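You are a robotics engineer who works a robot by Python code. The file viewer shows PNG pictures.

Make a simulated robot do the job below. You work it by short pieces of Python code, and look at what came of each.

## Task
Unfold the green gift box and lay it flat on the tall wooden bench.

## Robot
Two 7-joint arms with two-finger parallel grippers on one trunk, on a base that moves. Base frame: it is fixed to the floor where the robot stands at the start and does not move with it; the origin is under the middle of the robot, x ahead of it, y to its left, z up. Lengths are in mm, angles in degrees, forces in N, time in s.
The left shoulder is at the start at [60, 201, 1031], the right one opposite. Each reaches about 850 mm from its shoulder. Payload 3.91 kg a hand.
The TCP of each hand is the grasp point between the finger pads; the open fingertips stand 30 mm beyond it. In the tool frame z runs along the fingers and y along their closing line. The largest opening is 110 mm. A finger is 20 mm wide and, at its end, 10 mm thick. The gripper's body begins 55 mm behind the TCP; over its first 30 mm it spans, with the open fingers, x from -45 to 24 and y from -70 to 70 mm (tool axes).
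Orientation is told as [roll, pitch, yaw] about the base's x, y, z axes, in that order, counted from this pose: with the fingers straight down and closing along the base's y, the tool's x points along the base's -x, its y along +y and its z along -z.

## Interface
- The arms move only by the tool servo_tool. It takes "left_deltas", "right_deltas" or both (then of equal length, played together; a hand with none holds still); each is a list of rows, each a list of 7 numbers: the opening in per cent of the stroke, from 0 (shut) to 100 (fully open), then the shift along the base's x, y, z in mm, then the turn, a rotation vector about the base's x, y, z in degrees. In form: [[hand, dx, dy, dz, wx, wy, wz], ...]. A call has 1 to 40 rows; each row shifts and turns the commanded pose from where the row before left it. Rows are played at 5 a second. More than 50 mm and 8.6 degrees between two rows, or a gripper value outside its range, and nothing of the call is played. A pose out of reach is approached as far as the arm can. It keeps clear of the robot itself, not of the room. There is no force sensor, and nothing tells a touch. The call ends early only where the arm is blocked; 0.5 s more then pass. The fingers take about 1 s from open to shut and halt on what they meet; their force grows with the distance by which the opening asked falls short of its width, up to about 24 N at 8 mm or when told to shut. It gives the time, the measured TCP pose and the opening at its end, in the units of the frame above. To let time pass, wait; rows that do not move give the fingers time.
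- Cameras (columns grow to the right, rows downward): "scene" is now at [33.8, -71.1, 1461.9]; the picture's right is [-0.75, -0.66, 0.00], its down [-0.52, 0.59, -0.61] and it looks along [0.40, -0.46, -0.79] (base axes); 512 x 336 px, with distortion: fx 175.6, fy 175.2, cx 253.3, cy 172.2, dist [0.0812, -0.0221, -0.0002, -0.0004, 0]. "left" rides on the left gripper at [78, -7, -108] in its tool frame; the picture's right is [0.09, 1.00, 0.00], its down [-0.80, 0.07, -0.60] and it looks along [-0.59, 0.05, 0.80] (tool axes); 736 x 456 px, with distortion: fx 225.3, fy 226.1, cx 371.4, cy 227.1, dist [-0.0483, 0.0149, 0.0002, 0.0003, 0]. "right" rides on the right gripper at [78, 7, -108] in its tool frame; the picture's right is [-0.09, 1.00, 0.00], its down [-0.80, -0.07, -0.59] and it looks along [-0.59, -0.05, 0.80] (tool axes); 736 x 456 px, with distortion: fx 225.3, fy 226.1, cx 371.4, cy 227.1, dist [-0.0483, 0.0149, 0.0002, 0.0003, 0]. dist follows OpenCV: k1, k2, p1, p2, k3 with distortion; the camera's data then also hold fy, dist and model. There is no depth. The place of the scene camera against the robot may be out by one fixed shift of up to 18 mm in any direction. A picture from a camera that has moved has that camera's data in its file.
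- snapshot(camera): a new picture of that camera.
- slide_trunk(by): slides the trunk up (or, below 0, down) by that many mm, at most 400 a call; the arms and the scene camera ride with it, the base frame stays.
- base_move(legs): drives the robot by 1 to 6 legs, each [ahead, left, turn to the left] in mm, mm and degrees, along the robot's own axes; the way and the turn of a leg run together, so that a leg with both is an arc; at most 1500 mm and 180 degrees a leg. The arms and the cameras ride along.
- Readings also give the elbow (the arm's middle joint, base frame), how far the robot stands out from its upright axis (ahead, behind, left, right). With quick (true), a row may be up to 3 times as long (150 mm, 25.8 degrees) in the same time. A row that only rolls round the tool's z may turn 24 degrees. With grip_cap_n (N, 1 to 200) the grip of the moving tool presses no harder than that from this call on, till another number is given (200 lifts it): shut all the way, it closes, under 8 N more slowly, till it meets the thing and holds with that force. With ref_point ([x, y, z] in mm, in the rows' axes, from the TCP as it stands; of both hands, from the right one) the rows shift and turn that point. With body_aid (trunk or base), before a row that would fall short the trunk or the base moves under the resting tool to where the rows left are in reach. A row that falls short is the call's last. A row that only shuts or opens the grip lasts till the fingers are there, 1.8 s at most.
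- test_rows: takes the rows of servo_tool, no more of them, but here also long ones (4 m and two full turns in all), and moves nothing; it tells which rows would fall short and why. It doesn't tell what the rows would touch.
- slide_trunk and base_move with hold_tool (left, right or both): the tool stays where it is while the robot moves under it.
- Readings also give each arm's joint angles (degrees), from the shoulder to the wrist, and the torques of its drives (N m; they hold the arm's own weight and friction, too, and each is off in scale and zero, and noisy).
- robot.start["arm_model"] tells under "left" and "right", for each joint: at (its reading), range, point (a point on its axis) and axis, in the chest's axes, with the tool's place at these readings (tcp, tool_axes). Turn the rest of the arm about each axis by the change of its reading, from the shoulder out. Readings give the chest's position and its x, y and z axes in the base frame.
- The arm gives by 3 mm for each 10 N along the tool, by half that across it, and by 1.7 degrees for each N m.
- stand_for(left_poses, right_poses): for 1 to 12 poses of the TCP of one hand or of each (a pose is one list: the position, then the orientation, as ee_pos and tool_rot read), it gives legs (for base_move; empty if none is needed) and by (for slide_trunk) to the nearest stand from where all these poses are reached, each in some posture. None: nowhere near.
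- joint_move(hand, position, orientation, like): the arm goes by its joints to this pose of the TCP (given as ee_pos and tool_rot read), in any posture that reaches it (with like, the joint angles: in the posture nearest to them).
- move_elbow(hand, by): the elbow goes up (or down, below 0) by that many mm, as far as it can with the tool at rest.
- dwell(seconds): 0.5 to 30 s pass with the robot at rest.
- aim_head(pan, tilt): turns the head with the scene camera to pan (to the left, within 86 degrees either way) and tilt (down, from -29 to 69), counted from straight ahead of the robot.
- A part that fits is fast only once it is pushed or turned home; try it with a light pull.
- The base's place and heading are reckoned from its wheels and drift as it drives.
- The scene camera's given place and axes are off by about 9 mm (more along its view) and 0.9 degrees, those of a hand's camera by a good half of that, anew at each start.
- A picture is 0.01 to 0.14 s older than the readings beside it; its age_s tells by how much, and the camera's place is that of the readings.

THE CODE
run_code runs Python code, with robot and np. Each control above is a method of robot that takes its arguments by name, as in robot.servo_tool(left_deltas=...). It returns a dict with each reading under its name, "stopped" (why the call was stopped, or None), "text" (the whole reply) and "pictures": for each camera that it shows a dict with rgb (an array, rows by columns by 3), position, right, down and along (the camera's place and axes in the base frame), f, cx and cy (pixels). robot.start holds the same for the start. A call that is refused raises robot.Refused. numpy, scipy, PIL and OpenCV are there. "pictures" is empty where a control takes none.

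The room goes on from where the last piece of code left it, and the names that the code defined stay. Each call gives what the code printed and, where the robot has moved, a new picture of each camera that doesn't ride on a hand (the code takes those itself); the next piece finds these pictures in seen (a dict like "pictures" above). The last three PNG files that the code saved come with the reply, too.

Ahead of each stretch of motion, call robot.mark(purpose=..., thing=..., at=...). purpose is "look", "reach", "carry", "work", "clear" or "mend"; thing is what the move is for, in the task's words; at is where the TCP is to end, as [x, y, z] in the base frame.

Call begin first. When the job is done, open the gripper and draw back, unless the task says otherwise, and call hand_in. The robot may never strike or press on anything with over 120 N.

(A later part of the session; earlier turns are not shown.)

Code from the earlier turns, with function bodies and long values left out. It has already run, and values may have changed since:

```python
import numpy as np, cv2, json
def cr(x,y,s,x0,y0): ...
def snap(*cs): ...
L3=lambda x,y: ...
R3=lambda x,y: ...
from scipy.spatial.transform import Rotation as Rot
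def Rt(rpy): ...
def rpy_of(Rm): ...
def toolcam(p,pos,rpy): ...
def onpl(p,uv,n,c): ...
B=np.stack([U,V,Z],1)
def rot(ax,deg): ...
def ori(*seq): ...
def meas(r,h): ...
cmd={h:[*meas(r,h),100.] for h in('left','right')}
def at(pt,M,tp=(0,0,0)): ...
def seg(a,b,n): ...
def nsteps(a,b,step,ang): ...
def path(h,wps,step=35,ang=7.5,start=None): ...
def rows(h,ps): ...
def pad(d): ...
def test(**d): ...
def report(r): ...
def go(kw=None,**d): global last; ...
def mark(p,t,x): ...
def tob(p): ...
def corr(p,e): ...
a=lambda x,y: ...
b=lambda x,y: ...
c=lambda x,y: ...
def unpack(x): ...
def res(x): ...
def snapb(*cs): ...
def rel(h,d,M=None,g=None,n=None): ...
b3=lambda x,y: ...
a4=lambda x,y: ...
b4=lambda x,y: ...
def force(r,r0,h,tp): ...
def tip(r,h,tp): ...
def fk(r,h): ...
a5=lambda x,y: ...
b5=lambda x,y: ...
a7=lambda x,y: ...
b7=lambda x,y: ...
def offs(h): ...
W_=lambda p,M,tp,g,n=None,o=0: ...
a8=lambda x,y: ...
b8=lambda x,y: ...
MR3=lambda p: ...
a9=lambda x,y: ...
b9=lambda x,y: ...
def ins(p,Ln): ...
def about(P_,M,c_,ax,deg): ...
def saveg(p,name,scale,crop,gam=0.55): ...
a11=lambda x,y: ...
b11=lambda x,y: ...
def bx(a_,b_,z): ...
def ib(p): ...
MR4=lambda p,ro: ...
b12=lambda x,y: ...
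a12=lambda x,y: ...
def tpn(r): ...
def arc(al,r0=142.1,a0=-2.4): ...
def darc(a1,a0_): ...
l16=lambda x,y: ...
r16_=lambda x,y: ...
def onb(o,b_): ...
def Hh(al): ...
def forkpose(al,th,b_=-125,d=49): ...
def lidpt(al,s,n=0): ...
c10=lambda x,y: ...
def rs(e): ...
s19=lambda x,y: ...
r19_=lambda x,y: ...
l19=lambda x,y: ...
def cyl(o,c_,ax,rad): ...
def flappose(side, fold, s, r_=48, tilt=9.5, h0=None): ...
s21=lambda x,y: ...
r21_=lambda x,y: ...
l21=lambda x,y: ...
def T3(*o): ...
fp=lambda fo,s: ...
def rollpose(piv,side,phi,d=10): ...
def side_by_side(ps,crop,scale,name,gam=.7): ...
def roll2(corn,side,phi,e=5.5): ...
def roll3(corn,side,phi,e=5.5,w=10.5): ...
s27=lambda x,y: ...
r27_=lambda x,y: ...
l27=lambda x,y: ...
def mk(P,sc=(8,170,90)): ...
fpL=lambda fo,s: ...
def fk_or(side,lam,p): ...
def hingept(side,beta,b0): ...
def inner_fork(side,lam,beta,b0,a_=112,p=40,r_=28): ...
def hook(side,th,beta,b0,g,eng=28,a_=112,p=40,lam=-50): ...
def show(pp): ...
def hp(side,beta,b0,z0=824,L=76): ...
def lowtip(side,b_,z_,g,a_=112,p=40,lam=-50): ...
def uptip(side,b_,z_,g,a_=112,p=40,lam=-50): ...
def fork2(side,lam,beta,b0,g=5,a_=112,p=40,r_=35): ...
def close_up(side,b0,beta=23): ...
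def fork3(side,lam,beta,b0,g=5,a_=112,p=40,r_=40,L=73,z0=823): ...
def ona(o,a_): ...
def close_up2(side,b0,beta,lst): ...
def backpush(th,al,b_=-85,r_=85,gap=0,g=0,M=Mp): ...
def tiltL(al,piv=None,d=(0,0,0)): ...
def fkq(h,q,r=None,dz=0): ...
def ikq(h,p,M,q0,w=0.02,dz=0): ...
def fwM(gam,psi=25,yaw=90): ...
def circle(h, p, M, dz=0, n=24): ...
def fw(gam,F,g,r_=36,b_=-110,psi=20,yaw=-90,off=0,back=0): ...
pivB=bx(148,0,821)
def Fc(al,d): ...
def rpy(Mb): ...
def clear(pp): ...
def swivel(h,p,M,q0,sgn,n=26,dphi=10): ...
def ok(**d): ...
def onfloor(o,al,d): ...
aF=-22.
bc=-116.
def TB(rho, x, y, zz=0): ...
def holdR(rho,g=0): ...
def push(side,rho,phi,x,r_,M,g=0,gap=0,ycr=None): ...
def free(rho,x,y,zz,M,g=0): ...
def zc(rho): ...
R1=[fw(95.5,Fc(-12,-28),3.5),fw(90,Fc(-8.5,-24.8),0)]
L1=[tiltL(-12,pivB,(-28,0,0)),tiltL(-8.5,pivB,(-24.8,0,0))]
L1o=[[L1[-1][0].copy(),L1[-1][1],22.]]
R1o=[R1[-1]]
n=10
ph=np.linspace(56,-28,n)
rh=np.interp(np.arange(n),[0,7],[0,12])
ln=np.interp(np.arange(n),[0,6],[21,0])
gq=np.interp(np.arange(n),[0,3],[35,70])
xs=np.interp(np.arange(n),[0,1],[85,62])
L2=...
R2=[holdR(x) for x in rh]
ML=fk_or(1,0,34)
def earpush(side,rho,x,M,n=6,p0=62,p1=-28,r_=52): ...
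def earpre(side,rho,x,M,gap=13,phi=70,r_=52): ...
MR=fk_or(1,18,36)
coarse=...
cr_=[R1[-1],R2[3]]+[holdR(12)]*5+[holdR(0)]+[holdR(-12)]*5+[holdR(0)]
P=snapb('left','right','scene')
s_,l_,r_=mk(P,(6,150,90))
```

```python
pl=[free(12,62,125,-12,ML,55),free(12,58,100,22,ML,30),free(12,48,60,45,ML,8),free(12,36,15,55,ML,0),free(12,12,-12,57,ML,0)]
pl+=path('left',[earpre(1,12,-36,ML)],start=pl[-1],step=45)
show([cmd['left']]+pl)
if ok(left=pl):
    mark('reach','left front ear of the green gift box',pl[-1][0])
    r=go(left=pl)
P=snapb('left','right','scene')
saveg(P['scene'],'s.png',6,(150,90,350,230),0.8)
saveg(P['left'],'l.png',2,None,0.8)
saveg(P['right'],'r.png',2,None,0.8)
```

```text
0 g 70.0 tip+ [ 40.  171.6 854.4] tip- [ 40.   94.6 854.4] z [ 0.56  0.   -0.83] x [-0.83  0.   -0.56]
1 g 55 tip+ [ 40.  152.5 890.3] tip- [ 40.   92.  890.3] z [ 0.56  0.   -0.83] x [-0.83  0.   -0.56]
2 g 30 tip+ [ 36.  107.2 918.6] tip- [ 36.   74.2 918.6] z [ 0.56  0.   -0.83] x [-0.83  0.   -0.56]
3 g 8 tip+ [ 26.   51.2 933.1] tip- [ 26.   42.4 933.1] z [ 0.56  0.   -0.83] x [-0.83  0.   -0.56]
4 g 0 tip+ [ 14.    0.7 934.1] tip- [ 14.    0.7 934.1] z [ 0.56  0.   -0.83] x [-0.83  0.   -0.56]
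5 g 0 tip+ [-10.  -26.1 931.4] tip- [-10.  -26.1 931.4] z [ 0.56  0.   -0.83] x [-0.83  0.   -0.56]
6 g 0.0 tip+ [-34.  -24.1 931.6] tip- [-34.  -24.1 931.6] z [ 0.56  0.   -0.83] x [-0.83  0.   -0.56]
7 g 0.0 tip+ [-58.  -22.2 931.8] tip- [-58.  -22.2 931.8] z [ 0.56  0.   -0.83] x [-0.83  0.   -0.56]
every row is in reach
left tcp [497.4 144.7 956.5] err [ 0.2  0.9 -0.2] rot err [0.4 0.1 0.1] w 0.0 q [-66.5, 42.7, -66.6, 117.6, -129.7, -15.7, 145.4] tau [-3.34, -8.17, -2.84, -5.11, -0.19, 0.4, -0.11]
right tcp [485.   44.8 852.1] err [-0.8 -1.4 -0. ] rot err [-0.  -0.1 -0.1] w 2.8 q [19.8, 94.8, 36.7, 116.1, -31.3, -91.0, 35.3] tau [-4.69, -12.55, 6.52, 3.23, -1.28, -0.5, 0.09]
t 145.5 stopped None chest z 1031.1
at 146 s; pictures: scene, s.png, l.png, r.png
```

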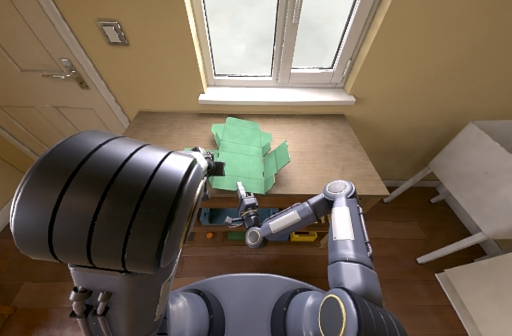

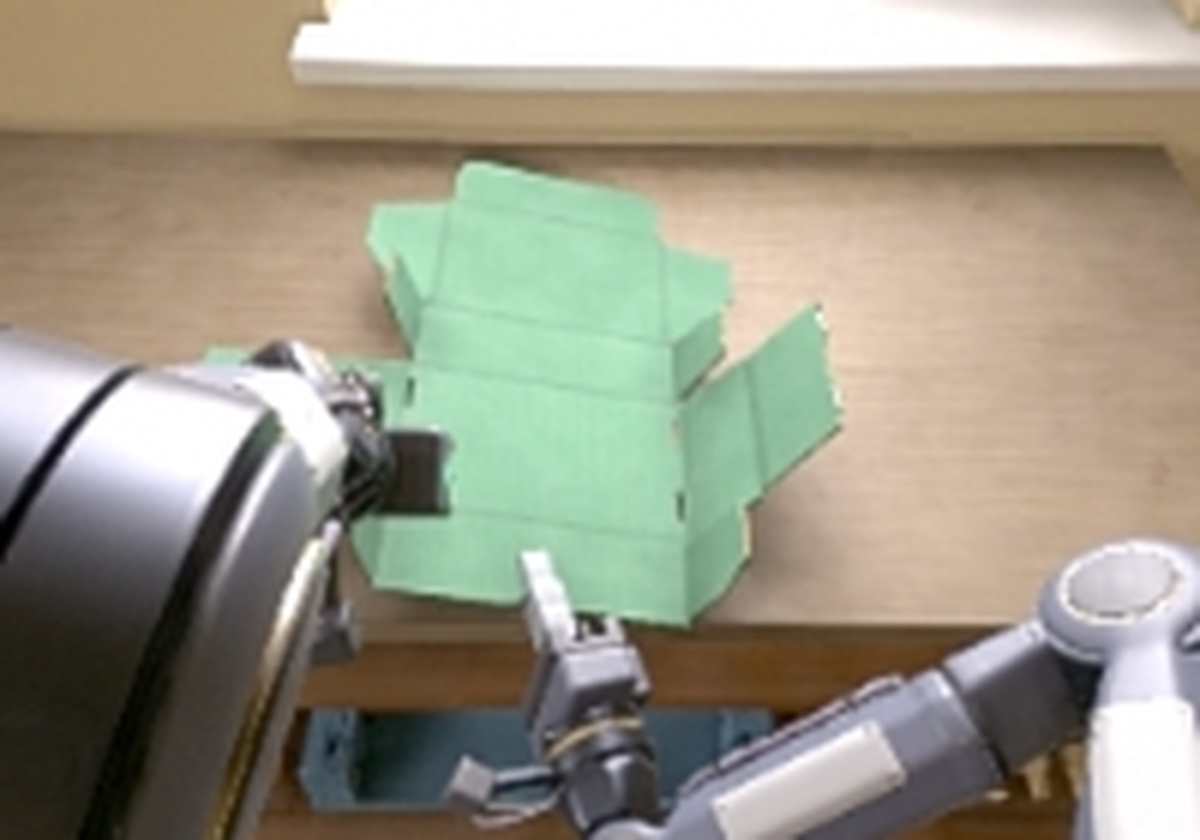

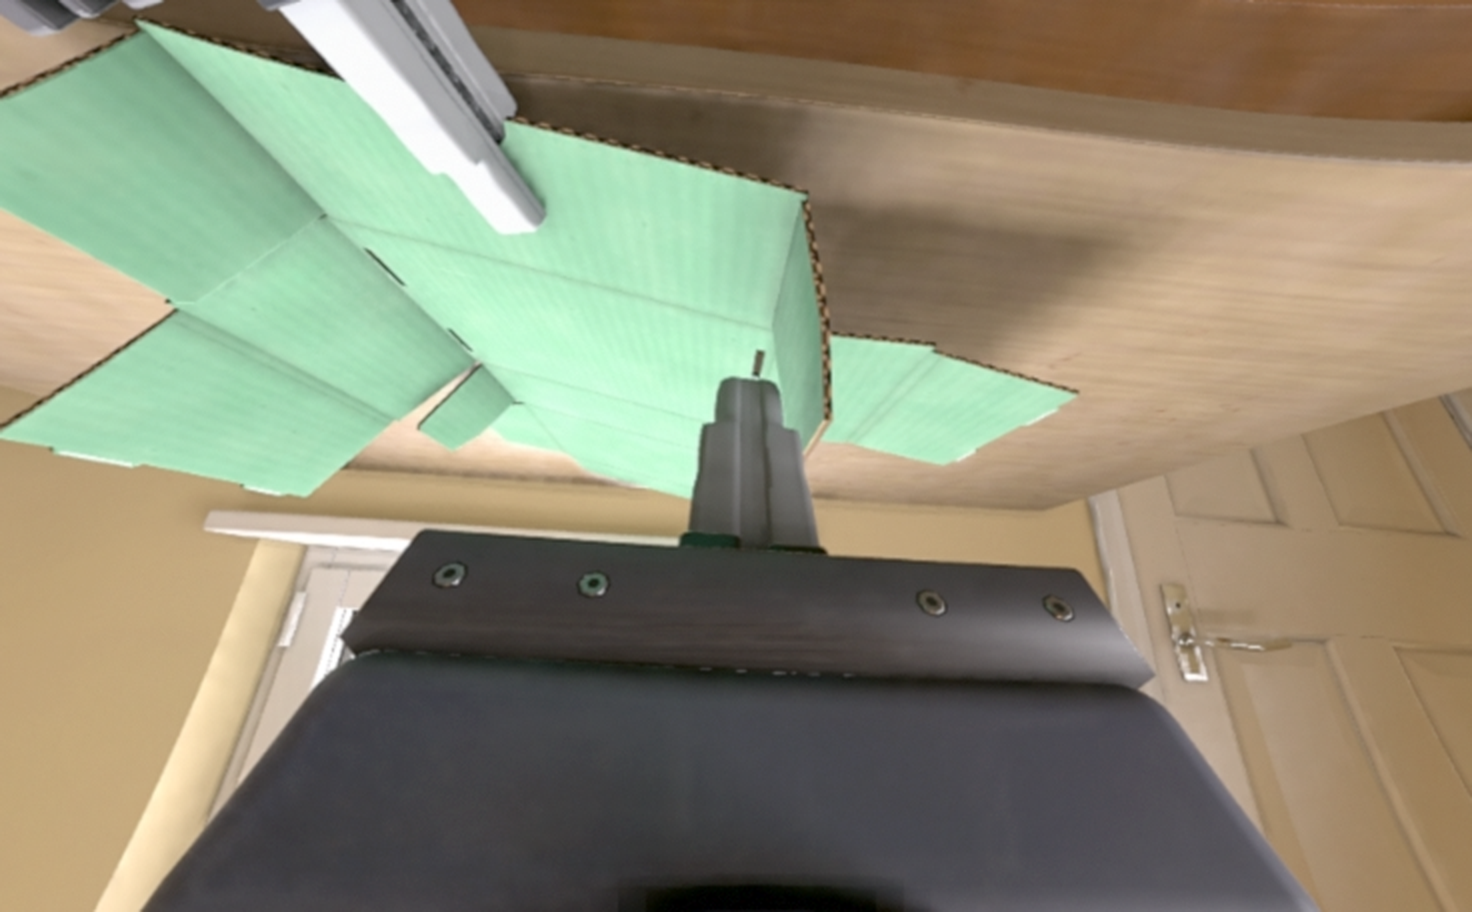

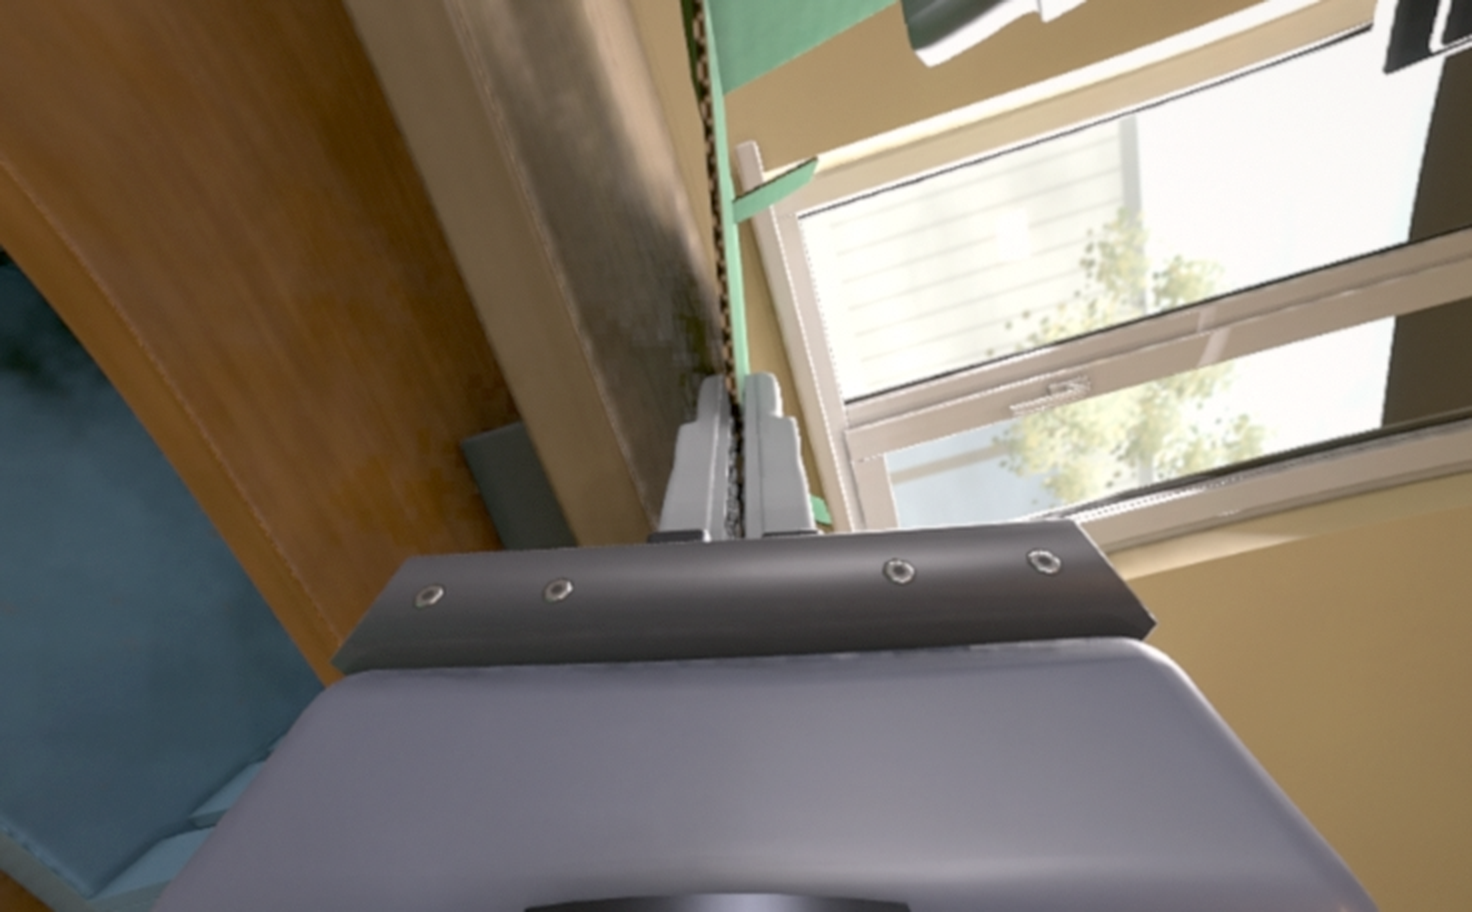

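```python
s_,l_,r_=mk(P,(6,150,90))
print('left side front edge',ona(l_(773,329),-22),ona(l_(832,334),-21),ona(l_(934,345),-21),ona(l_(936,352),-17),ona(l_(1077,393),-17))
print('free back',T3(l_(947,464),s_(208,348)),ona(l_(947,464),120),'hinge back',ona(l_(855,444),124))
print('right crease front',ona(l_(325,215),-22),'right outer top',ona(l_(168,301),-21),'right free',ona(l_(0,428),-17))
print('ear root front',ona(l_(806,196),-93),'ear top',T3(l_(830,418),r_(897,3)),[ib(x) for x in cyl(l_(830,418),bx(0,-6,876),[1,0,0],64)])
```

```text
left side front edge [-22.   -8.5 876.4] [-21.   19.4 875.7] [-21.   69.  876.7] [-17.   71.8 877.8] [-17.  142.2 893.6]
free back (array([116.8, 144.8, 886.1]), [1.0, 1.0]) [120.  147.7 884.7] hinge back [124.   76.1 871.9]
right crease front [ -22.  -227.3  830.5] right outer top [ -21.  -274.9  884.8] right free [ -17.  -307.8  946. ]
ear root front [-93.   -7.8 876. ] ear top (array([-42.5,   1.9, 932.3]), [9.7, 9.7]) [array([-64.4,   5.7, 938.9]), array([115.9,  54.5, 855.1])]
at 146 s; pictures: none, as the robot has not moved
```

```python
e1=earpush(1,12,-36,ML,n=6,p0=58,p1=-25)
pre2=earpre(1,12,184,ML)
tr=[free(12,-28,38,14,ML),free(12,2,12,38,ML),free(12,42,-8,54,ML)]
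tr+=path('left',[pre2],start=tr[-1],step=48)
e2=earpush(1,12,184,ML,n=6,p0=58,p1=-26)
show(e1+tr+e2)
if ok(left=e1+tr+e2):
    mark('work','left front ear of the green gift box',e1[-1][0])
    r=go(left=e1)
    Pe=snapb('left');saveg(Pe['left'],'r.png',2,None,0.8)
    if r['stopped'] is None and ok(left=tr+e2):
        mark('work','left back ear of the green gift box',e2[-1][0])
        r=go(left=tr+e2)
P=snapb('left','right','scene')
saveg(P['scene'],'s.png',6,(150,90,350,230),0.8)
saveg(P['left'],'l.png',2,None,0.8)
```

```text
0 g 0 tip+ [-58.    1.  929.3] tip- [-58.    1.  929.3] z [ 0.56  0.   -0.83] x [-0.83  0.   -0.56]
1 g 0 tip+ [-58.   15.1 924.7] tip- [-58.   15.1 924.7] z [ 0.56  0.   -0.83] x [-0.83  0.   -0.56]
2 g 0 tip+ [-58.   27.9 915.7] tip- [-58.   27.9 915.7] z [ 0.56  0.   -0.83] x [-0.83  0.   -0.56]
3 g 0 tip+ [-58.   37.7 902.7] tip- [-58.   37.7 902.7] z [ 0.56  0.   -0.83] x [-0.83  0.   -0.56]
4 g 0 tip+ [-58.   43.1 886.7] tip- [-58.   43.1 886.7] z [ 0.56  0.   -0.83] x [-0.83  0.   -0.56]
5 g 0 tip+ [-58.   43.9 872.6] tip- [-58.   43.9 872.6] z [ 0.56  0.   -0.83] x [-0.83  0.   -0.56]
6 g 0 tip+ [-50.   31.7 900.2] tip- [-50.   31.7 900.2] z [ 0.56  0.   -0.83] x [-0.83  0.   -0.56]
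7 g 0 tip+ [-20.    1.3 918.2] tip- [-20.    1.3 918.2] z [ 0.56  0.   -0.83] x [-0.83  0.   -0.56]
8 g 0 tip+ [ 20.  -21.6 928.1] tip- [ 20.  -21.6 928.1] z [ 0.56  0.   -0.83] x [-0.83  0.   -0.56]
9 g 0.0 tip+ [ 67.3 -21.8 927.3] tip- [ 67.3 -21.8 927.3] z [ 0.56  0.   -0.83] x [-0.83  0.   -0.56]
10 g 0.0 tip+ [114.7 -22.  926.6] tip- [114.7 -22.  926.6] z [ 0.56  0.   -0.83] x [-0.83  0.   -0.56]
11 g 0.0 tip+ [162.  -22.2 925.8] tip- [162.  -22.2 925.8] z [ 0.56  0.   -0.83] x [-0.83  0.   -0.56]
12 g 0 tip+ [162.    1.  923.3] tip- [162.    1.  923.3] z [ 0.56  0.   -0.83] x [-0.83  0.   -0.56]
13 g 0 tip+ [162.   15.3 918.6] tip- [162.   15.3 918.6] z [ 0.56  0.   -0.83] x [-0.83  0.   -0.56]
14 g 0 tip+ [162.   28.1 909.4] tip- [162.   28.1 909.4] z [ 0.56  0.   -0.83] x [-0.83  0.   -0.56]
15 g 0 tip+ [162.   38.  896.1] tip- [162.   38.  896.1] z [ 0.56  0.   -0.83] x [-0.83  0.   -0.56]
16 g 0 tip+ [162.   43.2 879.8] tip- [162.   43.2 879.8] z [ 0.56  0.   -0.83] x [-0.83  0.   -0.56]
17 g 0 tip+ [162.   43.8 865.8] tip- [162.   43.8 865.8] z [ 0.56  0.   -0.83] x [-0.83  0.   -0.56]
every row is in reach
left tcp [497.  209.6 897.8] err [-0.2 -0.2  0.3] rot err [0.4 0.1 0.1] w 0.0 q [-30.3, 31.2, -34.0, 121.4, -126.2, 3.7, 124.2] tau [-4.47, -9.25, -0.43, -4.0, -0.27, 0.18, -0.11]
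right tcp [484.8  45.1 852. ] err [-1.  -1.  -0.1] rot err [-0.3  0.1 -0.2] w 2.8 q [19.8, 94.8, 36.7, 116.1, -31.3, -91.0, 35.2] tau [-4.63, -12.08, 6.66, 2.73, -1.47, -0.49, 0.19]
t 147.2 stopped None chest z 1031.2
every row is in reach
left tcp [718.  210.6 891.7] err [0.8 0.7 1. ] rot err [0.3 0.1 0. ] w 0.0 q [-28.7, 67.7, -58.5, 68.2, -123.2, -33.0, 145.2] tau [-6.62, -17.0, -4.1, -5.01, -0.12, 0.42, -0.06]
right tcp [484.9  45.  852.1] err [-0.9 -1.1 -0. ] rot err [-0.2 -0.1  0.1] w 2.8 q [19.8, 94.5, 36.8, 116.4, -31.1, -91.0, 35.0] tau [-4.67, -12.54, 6.33, 2.76, -1.34, -0.59, 0.25]
t 149.9 stopped None chest z 1028.5
at 150 s; pictures: scene, r.png, s.png, l.png
```

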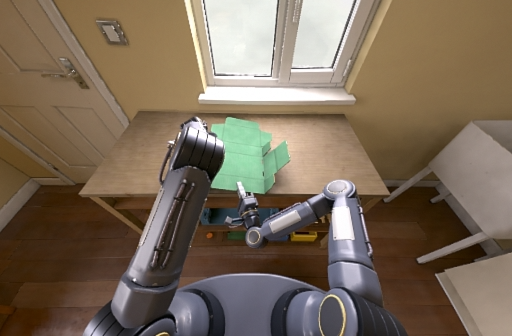

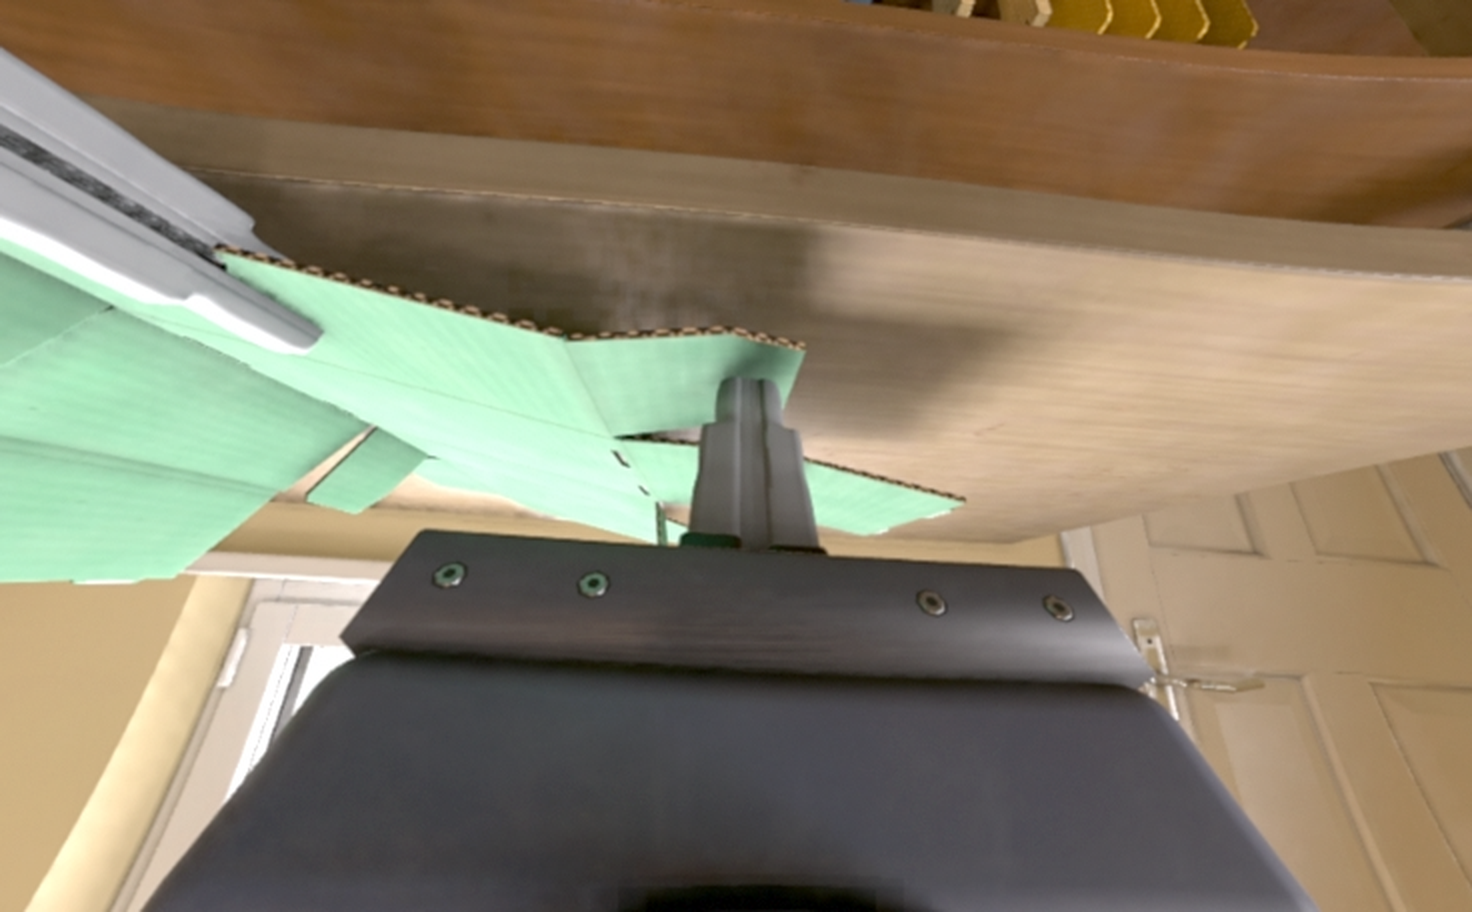

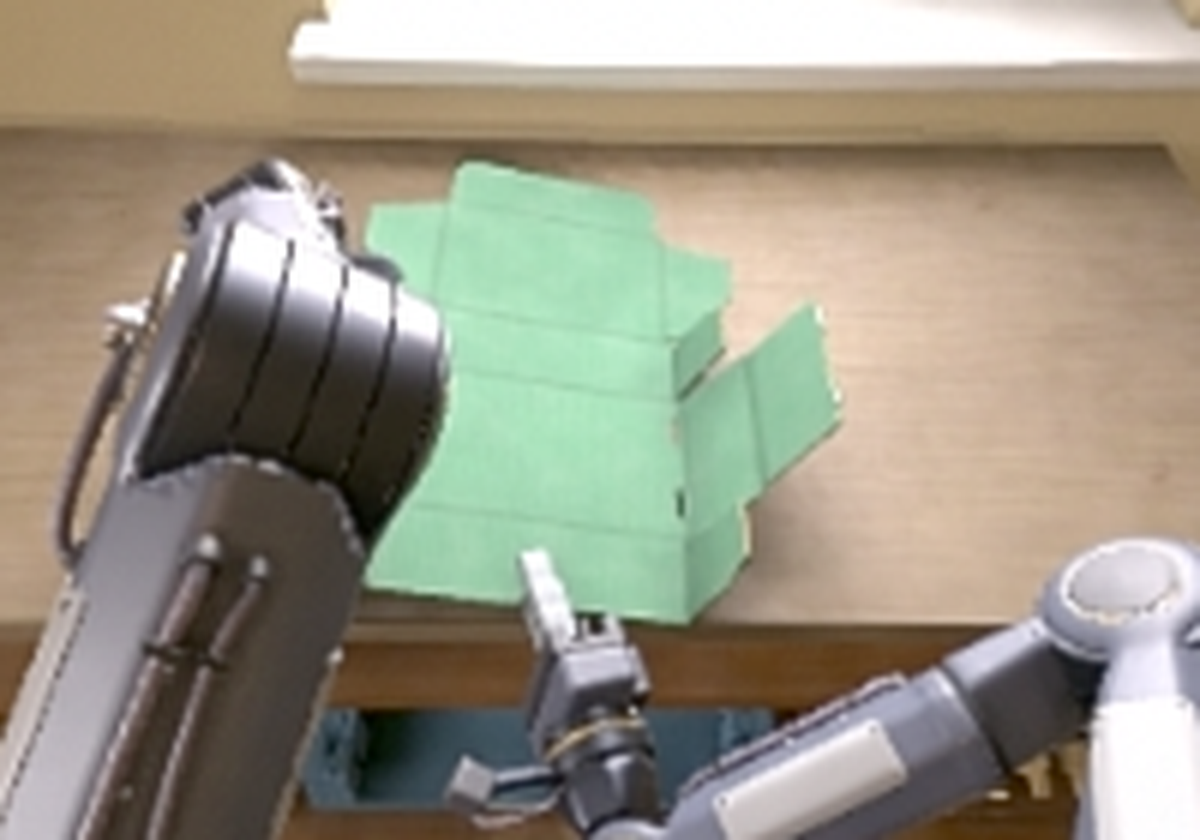

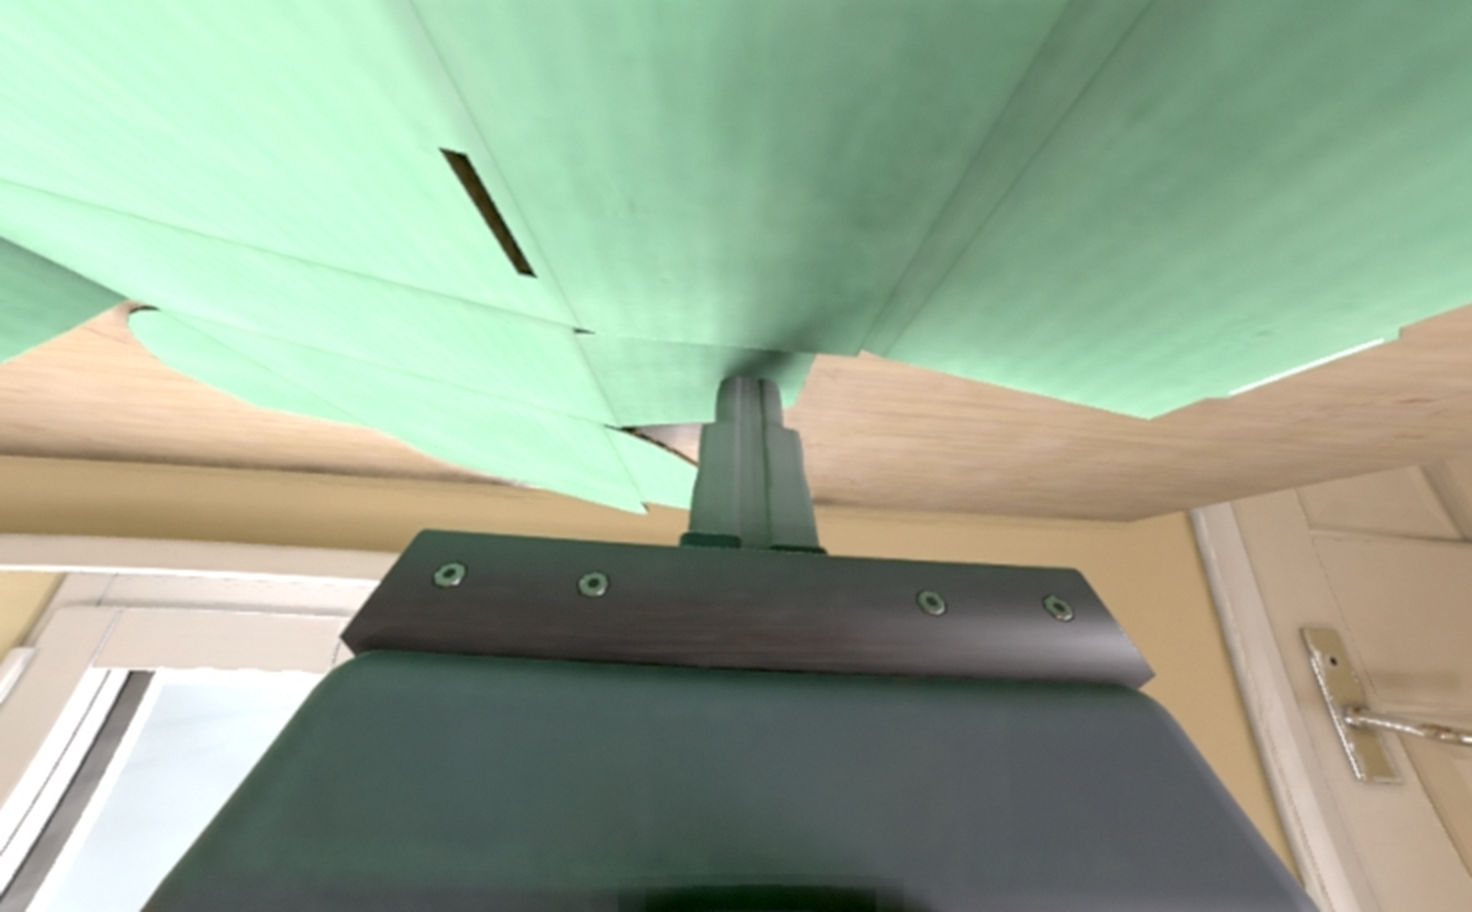

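```python
le=lambda x,y:(Pe['left'],cr(x,y,2,0,0))
A=[ona(le(*q),-93) for q in((222,247),(567,337),(735,329))];print(A)
ang=lambda p,q:round(float(np.degrees(np.arctan2(q[2]-p[2],abs(q[1]-p[1])))),1)
print(ang(A[0],A[1]),ang(A[1],A[2]))
s_,l_,r_=mk(P,(6,150,90))
A=[ona(l_(*q),196) for q in((160,308),(620,428),(715,422))];print(A,ang(A[0],A[1]),ang(A[1],A[2]))
print(ona(l_(577,332),126),ib(tip(r,'left',(10,0,30))))
```

```text
[array([ -93. , -107.3,  853.1]), array([-93. ,  -7.4, 874.1]), array([-93. ,  37.5, 867.5])]
11.9 -8.4
[array([ 196. , -208.6,  826.6]), array([196. ,  -5.8, 867.4]), array([196. ,  32.9, 861.8])] 11.4 -8.2
[126.   -4.4 869. ] [154.4  44.7 861.2]
at 150 s; pictures: none, as the robot has not moved
```

```python
DROP=[8.]
def zc(rho): return max(845,831+113*np.sin(np.radians(rho))) if rho>=12 else float(np.interp(rho,[-10,0,12],[860,852,854.5]))
def TB(rho,x,y,zz=0):
    drop=(zc(rho)-113*np.sin(np.radians(abs(rho)))-825) if rho>=0 else DROP[0]
    return bx(aF,bc,zc(rho)-drop*np.clip(x/147,0,1))+rot('u',rho)@[x,y-bc,zz]
def plan_right(MR):
    DROP[0]=8
    n=9;rh=np.interp(np.arange(n),[0,4],[-6,-10]);ph=np.linspace(60,-22,n)
    side=[push(-1,rh[i],ph[i],48,102,MR,0) for i in range(n)];Rs=[holdR(x) for x in rh]
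    pre=push(-1,-5,66,48,102,MR,0,gap=12)
    Mm=Rot.from_rotvec(Rot.from_matrix(MR@ML.T).as_rotvec()*.1).as_matrix()@ML
    w=[at(bx(158,22,900),Mm,(0,0,30)),Mm,0.]
    tr=[w]+path('left',[pre],start=w,step=46,ang=8)
    Rt_=[holdR(x) for x in np.interp(np.arange(len(tr)),[0,len(tr)-1],[12,-5])]
    tf=[free(-10,44,-322,8,MR),free(-10,36,-288,36,MR),free(-10,26,-246,52,MR),free(-10,6,-222,56,MR)]
    tf+=path('left',[earpre(-1,-10,-36,MR)],start=tf[-1],step=46)
    ef=earpush(-1,-10,-36,MR,n=6,p0=58,p1=-28)
    tb=[free(-10,-28,-270,14,MR),free(-10,2,-244,38,MR),free(-10,42,-224,54,MR)]
    DROP[0]=10;tb+=path('left',[earpre(-1,-10,184,MR)],start=tb[-1],step=48)
    eb=[]
    for i,f in enumerate(np.linspace(58,-28,6)):
        DROP[0]=10+i;eb.append(push(-1,-10,f,184,52,MR,0,ycr=-226))
    return tr,Rt_,side,Rs,tf,ef,tb,eb
for yaw,lean,pit in((0,18,36),(-25,10,36),(25,18,36),(-35,0,40),(0,25,30)):
    MR=rot('z',yaw)@fk_or(1,lean,pit)
    tr,Rt_,side,Rs,tf,ef,tb,eb=plan_right(MR)
    print(yaw,lean,pit,len(tr))
    Lall=tr+side[::2]+tf[1::2]+ef[::2]+ef[-1:]+tb[1::2]+eb[::2]+eb[-1:]
    ok(left=Lall,right=Rt_+Rs[::2])
```

```text
0 18 36 8
left hand would fall short: row 11, 12, 13, 18, 19, 23, 24, 25, 26 (row 11: joint 7 at its end (1 is at the shoulder); short by 23.0 mm and 0.0 degrees; another posture of the arm reaches the last pose; with body_aid the robot looks for a place from which the rows are in reach)
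-25 10 36 8
every row is in reach
25 18 36 8
left hand would fall short: row 6, 7, 8, 9, 10, 11, 12, 13, 14, 15, 16, 17, 18, 19, 20, 21, 22, 23, 24, 25, 26 (row 6: joint 7 at its end (1 is at the shoulder); short by 41.0 mm and 4.0 degrees; another posture of the arm reaches the last pose; with body_aid the robot looks for a place from which the rows are in reach)
-35 0 40 8
every row is in reach
0 25 30 8
left hand would fall short: row 23, 24, 25, 26 (row 23: joint 7 at its end (1 is at the shoulder); short by 5.0 mm and 0.0 degrees; another posture of the arm reaches the last pose; with body_aid the robot looks for a place from which the rows are in reach)
at 150 s; pictures: scene
```

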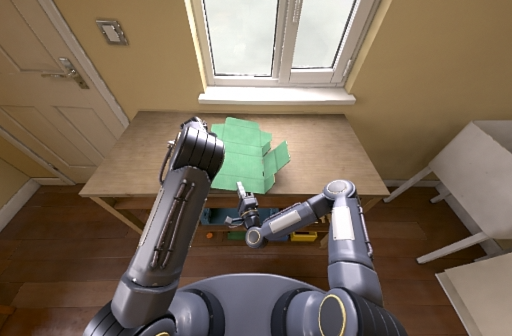

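```python
from scipy.spatial import cKDTree
def grid(x,y,z,s=6): return np.array(np.meshgrid(*[np.linspace(a,b,max(2,int((b-a)/s)+1)) for a,b in(x,y,z)])).reshape(3,-1).T
def handpts(sg): return np.vstack([grid((-45,24),(-70,70),(-85,-55)),grid((-50,40),(-62,62),(-135,-85)),grid((-45,45),(-45,45),(-215,-135),9),grid((55,100),(sg*7-22,sg*7+22),(-130,-86)),grid((24,70),(-15,15),(-150,-110))])
HL,HR=handpts(-1),handpts(1)
def panel(rho,x0,x1,ycr,side,phi,L):
    t=np.radians(phi);d=rot('u',rho)@[0,side*np.cos(t),np.sin(t)]
    return np.array([TB(rho,x,ycr)+s*d for x in np.linspace(x0,x1,20) for s in np.linspace(0,L,20)])
def gaps(Lp,Rp,rho,phis):
    obs=np.vstack([panel(rho,-72,-2,-226,-1,phis[0],65),panel(rho,0,147,-229,-1,phis[1],152),panel(rho,149,219,-226,-1,phis[2],65)]);T=cKDTree(obs)
    TR=cKDTree(Rp[0]+HR@Rp[1].T)
    return [(int(T.query(p+HL@M.T)[0].min()),int(TR.query(p+HL@M.T)[0].min())) for p,M,g in Lp]
MF=rot('z',-25)@fk_or(1,10,20);MS=rot('z',-25)@fk_or(1,12,28);MBk=rot('z',-25)@fk_or(1,12,35)
def sl(A,B_,t): return Rot.from_rotvec(Rot.from_matrix(B_@A.T).as_rotvec()*t).as_matrix()@A
DROP[0]=8
pre=earpre(-1,-10,-36,MF,gap=14)
Mm=sl(ML,MF,.1);w=[at(bx(155,22,902),Mm,(0,0,30)),Mm,0.]
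tr=[w]+path('left',[pre],start=w,step=46,ang=8)
Rt_=[holdR(x) for x in np.interp(np.arange(len(tr)),[0,len(tr)-2],[11,-10])]
ef=earpush(-1,-10,-36,MF,n=6,p0=58,p1=-28)
pres=push(-1,-10,65,52,102,MS,0,gap=12)
ts=[free(-10,-32,-268,16,MF),free(-10,-22,-243,46,sl(MF,MS,.2)),free(-10,4,-234,76,sl(MF,MS,.6))]+[pres]
side=[push(-1,-10,f,52,102,MS,0) for f in np.linspace(57,-22,8)]
tb=[free(-10,62,-312,8,MS),free(-10,88,-280,30,sl(MS,MBk,.3)),free(-10,112,-244,46,sl(MS,MBk,.7)),free(-10,142,-221,54,MBk)]
DROP[0]=10;tb+=[earpre(-1,-10,184,MBk)]
eb=[]
for i,f in enumerate(np.linspace(58,-28,6)):
    DROP[0]=10+i;eb.append(push(-1,-10,f,184,52,MBk,0,ycr=-226))
DROP[0]=8;Rp=holdR(-10)
print(gaps(tr[-3:],Rp,-10,(68,65,68)));print(gaps(ef[2:],Rp,-10,(20,65,68)));print(gaps(ts,Rp,-10,(0,65,68)));print(gaps(side[2:],Rp,-10,(0,0,68)));print(gaps(tb,Rp,-10,(0,0,68)))
show(tr+ef+ts+side+tb+eb);clear(Rt_)
ok(left=tr+ef+ts+side+tb+eb,right=Rt_)
```

```text
[(63, 63), (38, 68), (44, 69)]
[(17, 44), (12, 33), (9, 19), (8, 7)]
[(13, 35), (23, 57), (36, 80), (38, 99)]
[(115, 84), (101, 82), (87, 81), (67, 77), (49, 71), (31, 64)]
[(66, 66), (77, 71), (91, 79), (90, 100), (70, 138)]
0 g 0.0 tip+ [155.  22. 902.] tip- [155.  22. 902.] z [ 0.54 -0.03 -0.84] x [-0.84  0.03 -0.54]
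1 g 0.0 tip+ [124.8 -11.4 906.4] tip- [124.8 -11.4 906.4] z [ 0.5  -0.08 -0.86] x [-0.86  0.07 -0.51]
2 g 0.0 tip+ [ 94.5 -44.8 910.9] tip- [ 94.5 -44.8 910.9] z [ 0.46 -0.12 -0.88] x [-0.87  0.12 -0.48]
3 g 0.0 tip+ [ 64.2 -78.1 915.5] tip- [ 64.2 -78.1 915.5] z [ 0.42 -0.16 -0.89] x [-0.88  0.16 -0.45]
4 g 0.0 tip+ [  33.7 -111.3  920.1] tip- [  33.7 -111.3  920.1] z [ 0.38 -0.2  -0.9 ] x [-0.88  0.21 -0.42]
5 g 0.0 tip+ [   3.2 -144.5  924.8] tip- [   3.2 -144.5  924.8] z [ 0.34 -0.23 -0.91] x [-0.89  0.25 -0.39]
6 g 0.0 tip+ [ -27.4 -177.5  929.5] tip- [ -27.4 -177.5  929.5] z [ 0.29 -0.26 -0.92] x [-0.88  0.3  -0.36]
7 g 0.0 tip+ [ -58.  -210.5  934.3] tip- [ -58.  -210.5  934.3] z [ 0.24 -0.29 -0.93] x [-0.88  0.34 -0.34]
8 g 0 tip+ [ -58.  -236.7  930.2] tip- [ -58.  -236.7  930.2] z [ 0.24 -0.29 -0.93] x [-0.88  0.34 -0.34]
9 g 0 tip+ [ -58.  -253.4  922.5] tip- [ -58.  -253.4  922.5] z [ 0.24 -0.29 -0.93] x [-0.88  0.34 -0.34]
10 g 0 tip+ [ -58.  -265.7  910.8] tip- [ -58.  -265.7  910.8] z [ 0.24 -0.29 -0.93] x [-0.88  0.34 -0.34]
11 g 0 tip+ [ -58.  -273.4  896.6] tip- [ -58.  -273.4  896.6] z [ 0.24 -0.29 -0.93] x [-0.88  0.34 -0.34]
12 g 0 tip+ [ -58.  -276.4  883.2] tip- [ -58.  -276.4  883.2] z [ 0.24 -0.29 -0.93] x [-0.88  0.34 -0.34]
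13 g 0 tip+ [ -58.  -276.1  870.2] tip- [ -58.  -276.1  870.2] z [ 0.24 -0.29 -0.93] x [-0.88  0.34 -0.34]
14 g 0 tip+ [ -54.  -262.9  902.2] tip- [ -54.  -262.9  902.2] z [ 0.24 -0.29 -0.93] x [-0.88  0.34 -0.34]
15 g 0 tip+ [ -44.  -233.1  927.4] tip- [ -44.  -233.1  927.4] z [ 0.26 -0.31 -0.91] x [-0.87  0.33 -0.36]
16 g 0 tip+ [ -18.  -219.   955.1] tip- [ -18.  -219.   955.1] z [ 0.31 -0.34 -0.89] x [-0.86  0.31 -0.41]
17 g 0 tip+ [  30.  -234.8  980.4] tip- [  30.  -234.8  980.4] z [ 0.35 -0.36 -0.86] x [-0.84  0.28 -0.46]
18 g 0 tip+ [  30.  -261.3  973.2] tip- [  30.  -261.3  973.2] z [ 0.35 -0.36 -0.86] x [-0.84  0.28 -0.46]
19 g 0 tip+ [  30.  -280.7  963.8] tip- [  30.  -280.7  963.8] z [ 0.35 -0.36 -0.86] x [-0.84  0.28 -0.46]
20 g 0 tip+ [  30.  -296.7  951.6] tip- [  30.  -296.7  951.6] z [ 0.35 -0.36 -0.86] x [-0.84  0.28 -0.46]
21 g 0 tip+ [  30.  -310.2  936.4] tip- [  30.  -310.2  936.4] z [ 0.35 -0.36 -0.86] x [-0.84  0.28 -0.46]
22 g 0 tip+ [  30.  -320.4  918.7] tip- [  30.  -320.4  918.7] z [ 0.35 -0.36 -0.86] x [-0.84  0.28 -0.46]
23 g 0 tip+ [  30.  -326.8  899.7] tip- [  30.  -326.8  899.7] z [ 0.35 -0.36 -0.86] x [-0.84  0.28 -0.46]
24 g 0 tip+ [  30.  -329.4  881.8] tip- [  30.  -329.4  881.8] z [ 0.35 -0.36 -0.86] x [-0.84  0.28 -0.46]
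25 g 0 tip+ [  30.  -328.7  863.4] tip- [  30.  -328.7  863.4] z [ 0.35 -0.36 -0.86] x [-0.84  0.28 -0.46]
26 g 0 tip+ [  40.  -307.6  898.5] tip- [  40.  -307.6  898.5] z [ 0.35 -0.36 -0.86] x [-0.84  0.28 -0.46]
27 g 0 tip+ [  66.  -272.3  913.2] tip- [  66.  -272.3  913.2] z [ 0.38 -0.37 -0.85] x [-0.83  0.27 -0.49]
28 g 0 tip+ [  90.  -234.1  921.4] tip- [  90.  -234.1  921.4] z [ 0.42 -0.39 -0.82] x [-0.81  0.25 -0.53]
29 g 0 tip+ [ 120.  -210.   923.7] tip- [ 120.  -210.   923.7] z [ 0.45 -0.4  -0.8 ] x [-0.79  0.24 -0.56]
30 g 0 tip+ [ 162.  -213.   923.9] tip- [ 162.  -213.   923.9] z [ 0.45 -0.4  -0.8 ] x [-0.79  0.24 -0.56]
31 g 0 tip+ [ 162.  -238.5  919.4] tip- [ 162.  -238.5  919.4] z [ 0.45 -0.4  -0.8 ] x [-0.79  0.24 -0.56]
32 g 0 tip+ [ 162.  -252.6  912.1] tip- [ 162.  -252.6  912.1] z [ 0.45 -0.4  -0.8 ] x [-0.79  0.24 -0.56]
33 g 0 tip+ [ 162.  -264.5  900.7] tip- [ 162.  -264.5  900.7] z [ 0.45 -0.4  -0.8 ] x [-0.79  0.24 -0.56]
34 g 0 tip+ [ 162.  -272.8  885.7] tip- [ 162.  -272.8  885.7] z [ 0.45 -0.4  -0.8 ] x [-0.79  0.24 -0.56]
35 g 0 tip+ [ 162.  -276.4  871.7] tip- [ 162.  -276.4  871.7] z [ 0.45 -0.4  -0.8 ] x [-0.79  0.24 -0.56]
36 g 0 tip+ [ 162.  -276.8  857.2] tip- [ 162.  -276.8  857.2] z [ 0.45 -0.4  -0.8 ] x [-0.79  0.24 -0.56]
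30.5 [450.  -1. 772.] finger low 832.9
30.5 [450.  -5. 774.] finger low 834.0
30.5 [450. -10. 777.] finger low 835.1
30.5 [450. -15. 780.] finger low 836.3
30.5 [450. -19. 786.] finger low 838.6
30.5 [450. -23. 794.] finger low 841.1
30.5 [450. -27. 801.] finger low 843.7
30.5 [450. -27. 801.] finger low 843.7
every row is in reach
at 150 s; pictures: scene
```

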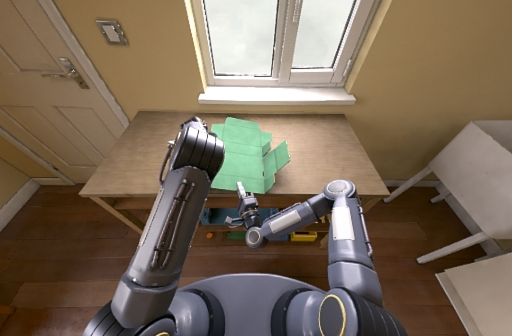

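```python
DROP[0]=8;res=[]
for yaw in(-15,-25,-35):
  for lean in(10,0,-10):
    for pit in(16,22,28):
        M=rot('z',yaw)@fk_or(1,lean,pit)
        e=[push(-1,-10,f,-39,52,M,0,ycr=-226) for f in(58,15,-28)]
        g=np.array(gaps(e,Rp,-10,(-10,65,68))).min(0);res.append((g.min(),yaw,lean,pit,g.tolist()))
for x in sorted(res,reverse=True)[:8]: print(x)
```

```text
(np.int64(30), -15, -10, 28, [31, 30])
(np.int64(21), -15, 0, 28, [31, 21])
(np.int64(21), -15, 0, 22, [21, 25])
(np.int64(21), -15, -10, 22, [21, 36])
(np.int64(15), -15, 10, 22, [20, 15])
(np.int64(15), -25, -10, 22, [15, 18])
(np.int64(12), -15, -10, 16, [12, 44])
(np.int64(11), -15, 0, 16, [11, 34])
at 150 s; pictures: none, as the robot has not moved
```

```python
for MF in(rot('z',-15)@fk_or(1,-5,27),rot('z',-15)@fk_or(1,0,26),rot('z',-18)@fk_or(1,3,24)):
    DROP[0]=8
    pre=earpre(-1,-10,-39,MF,gap=14)
    Mm=sl(ML,MF,.1);w=[at(bx(155,22,902),Mm,(0,0,30)),Mm,0.]
    tr=[w]+path('left',[pre],start=w,step=46,ang=8)
    Rt_=[holdR(x) for x in np.interp(np.arange(len(tr)),[0,len(tr)-2],[11,-10])]
    ef=earpush(-1,-10,-39,MF,n=6,p0=58,p1=-28)
    ts=[free(-10,-34,-268,16,MF),free(-10,-24,-243,46,sl(MF,MS,.25)),free(-10,6,-234,76,sl(MF,MS,.6))]+[pres]
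    print(gaps(tr[-2:],Rp,-10,(68,65,68)),gaps(ef,Rp,-10,(-10,65,68)),gaps(ts,Rp,-10,(0,65,68)))
    good=ok(left=tr+ef+ts+side+tb+eb,right=Rt_)
    if good: break
if good:
    mark('reach','right front ear of the green gift box',tr[-1][0])
    r=go(left=tr,right=Rt_)
    P=snapb('left','right','scene')
    saveg(P['left'],'l.png',2,None,0.8)
    saveg(P['right'],'r.png',2,None,0.8)
```

```text
[(28, 49), (50, 54)] [(43, 51), (39, 46), (35, 39), (32, 33), (30, 29), (29, 26)] [(30, 29), (31, 49), (30, 72), (38, 99)]
every row is in reach
left tcp [495.7 -43.9 958.5] err [-1.6 -0.5 -2.4] rot err [ 0.3 -0.2  0.1] w 0.0 q [-82.2, 68.9, -72.5, 97.6, -126.6, -41.7, 159.3] tau [-3.26, -13.37, -5.77, -4.76, -0.19, 0.49, -0.07]
right tcp [484.9  44.9 860.1] err [-0.9 -0.6  0.8] rot err [ 0.  -0.1  0. ] w 2.8 q [14.5, 87.0, 36.5, 120.0, -16.9, -90.0, 18.4] tau [-5.3, -12.95, 6.2, 2.0, -1.17, -0.58, -0.06]
t 152.6 stopped None chest z 1030.4
at 153 s; pictures: scene, l.png, r.png
```

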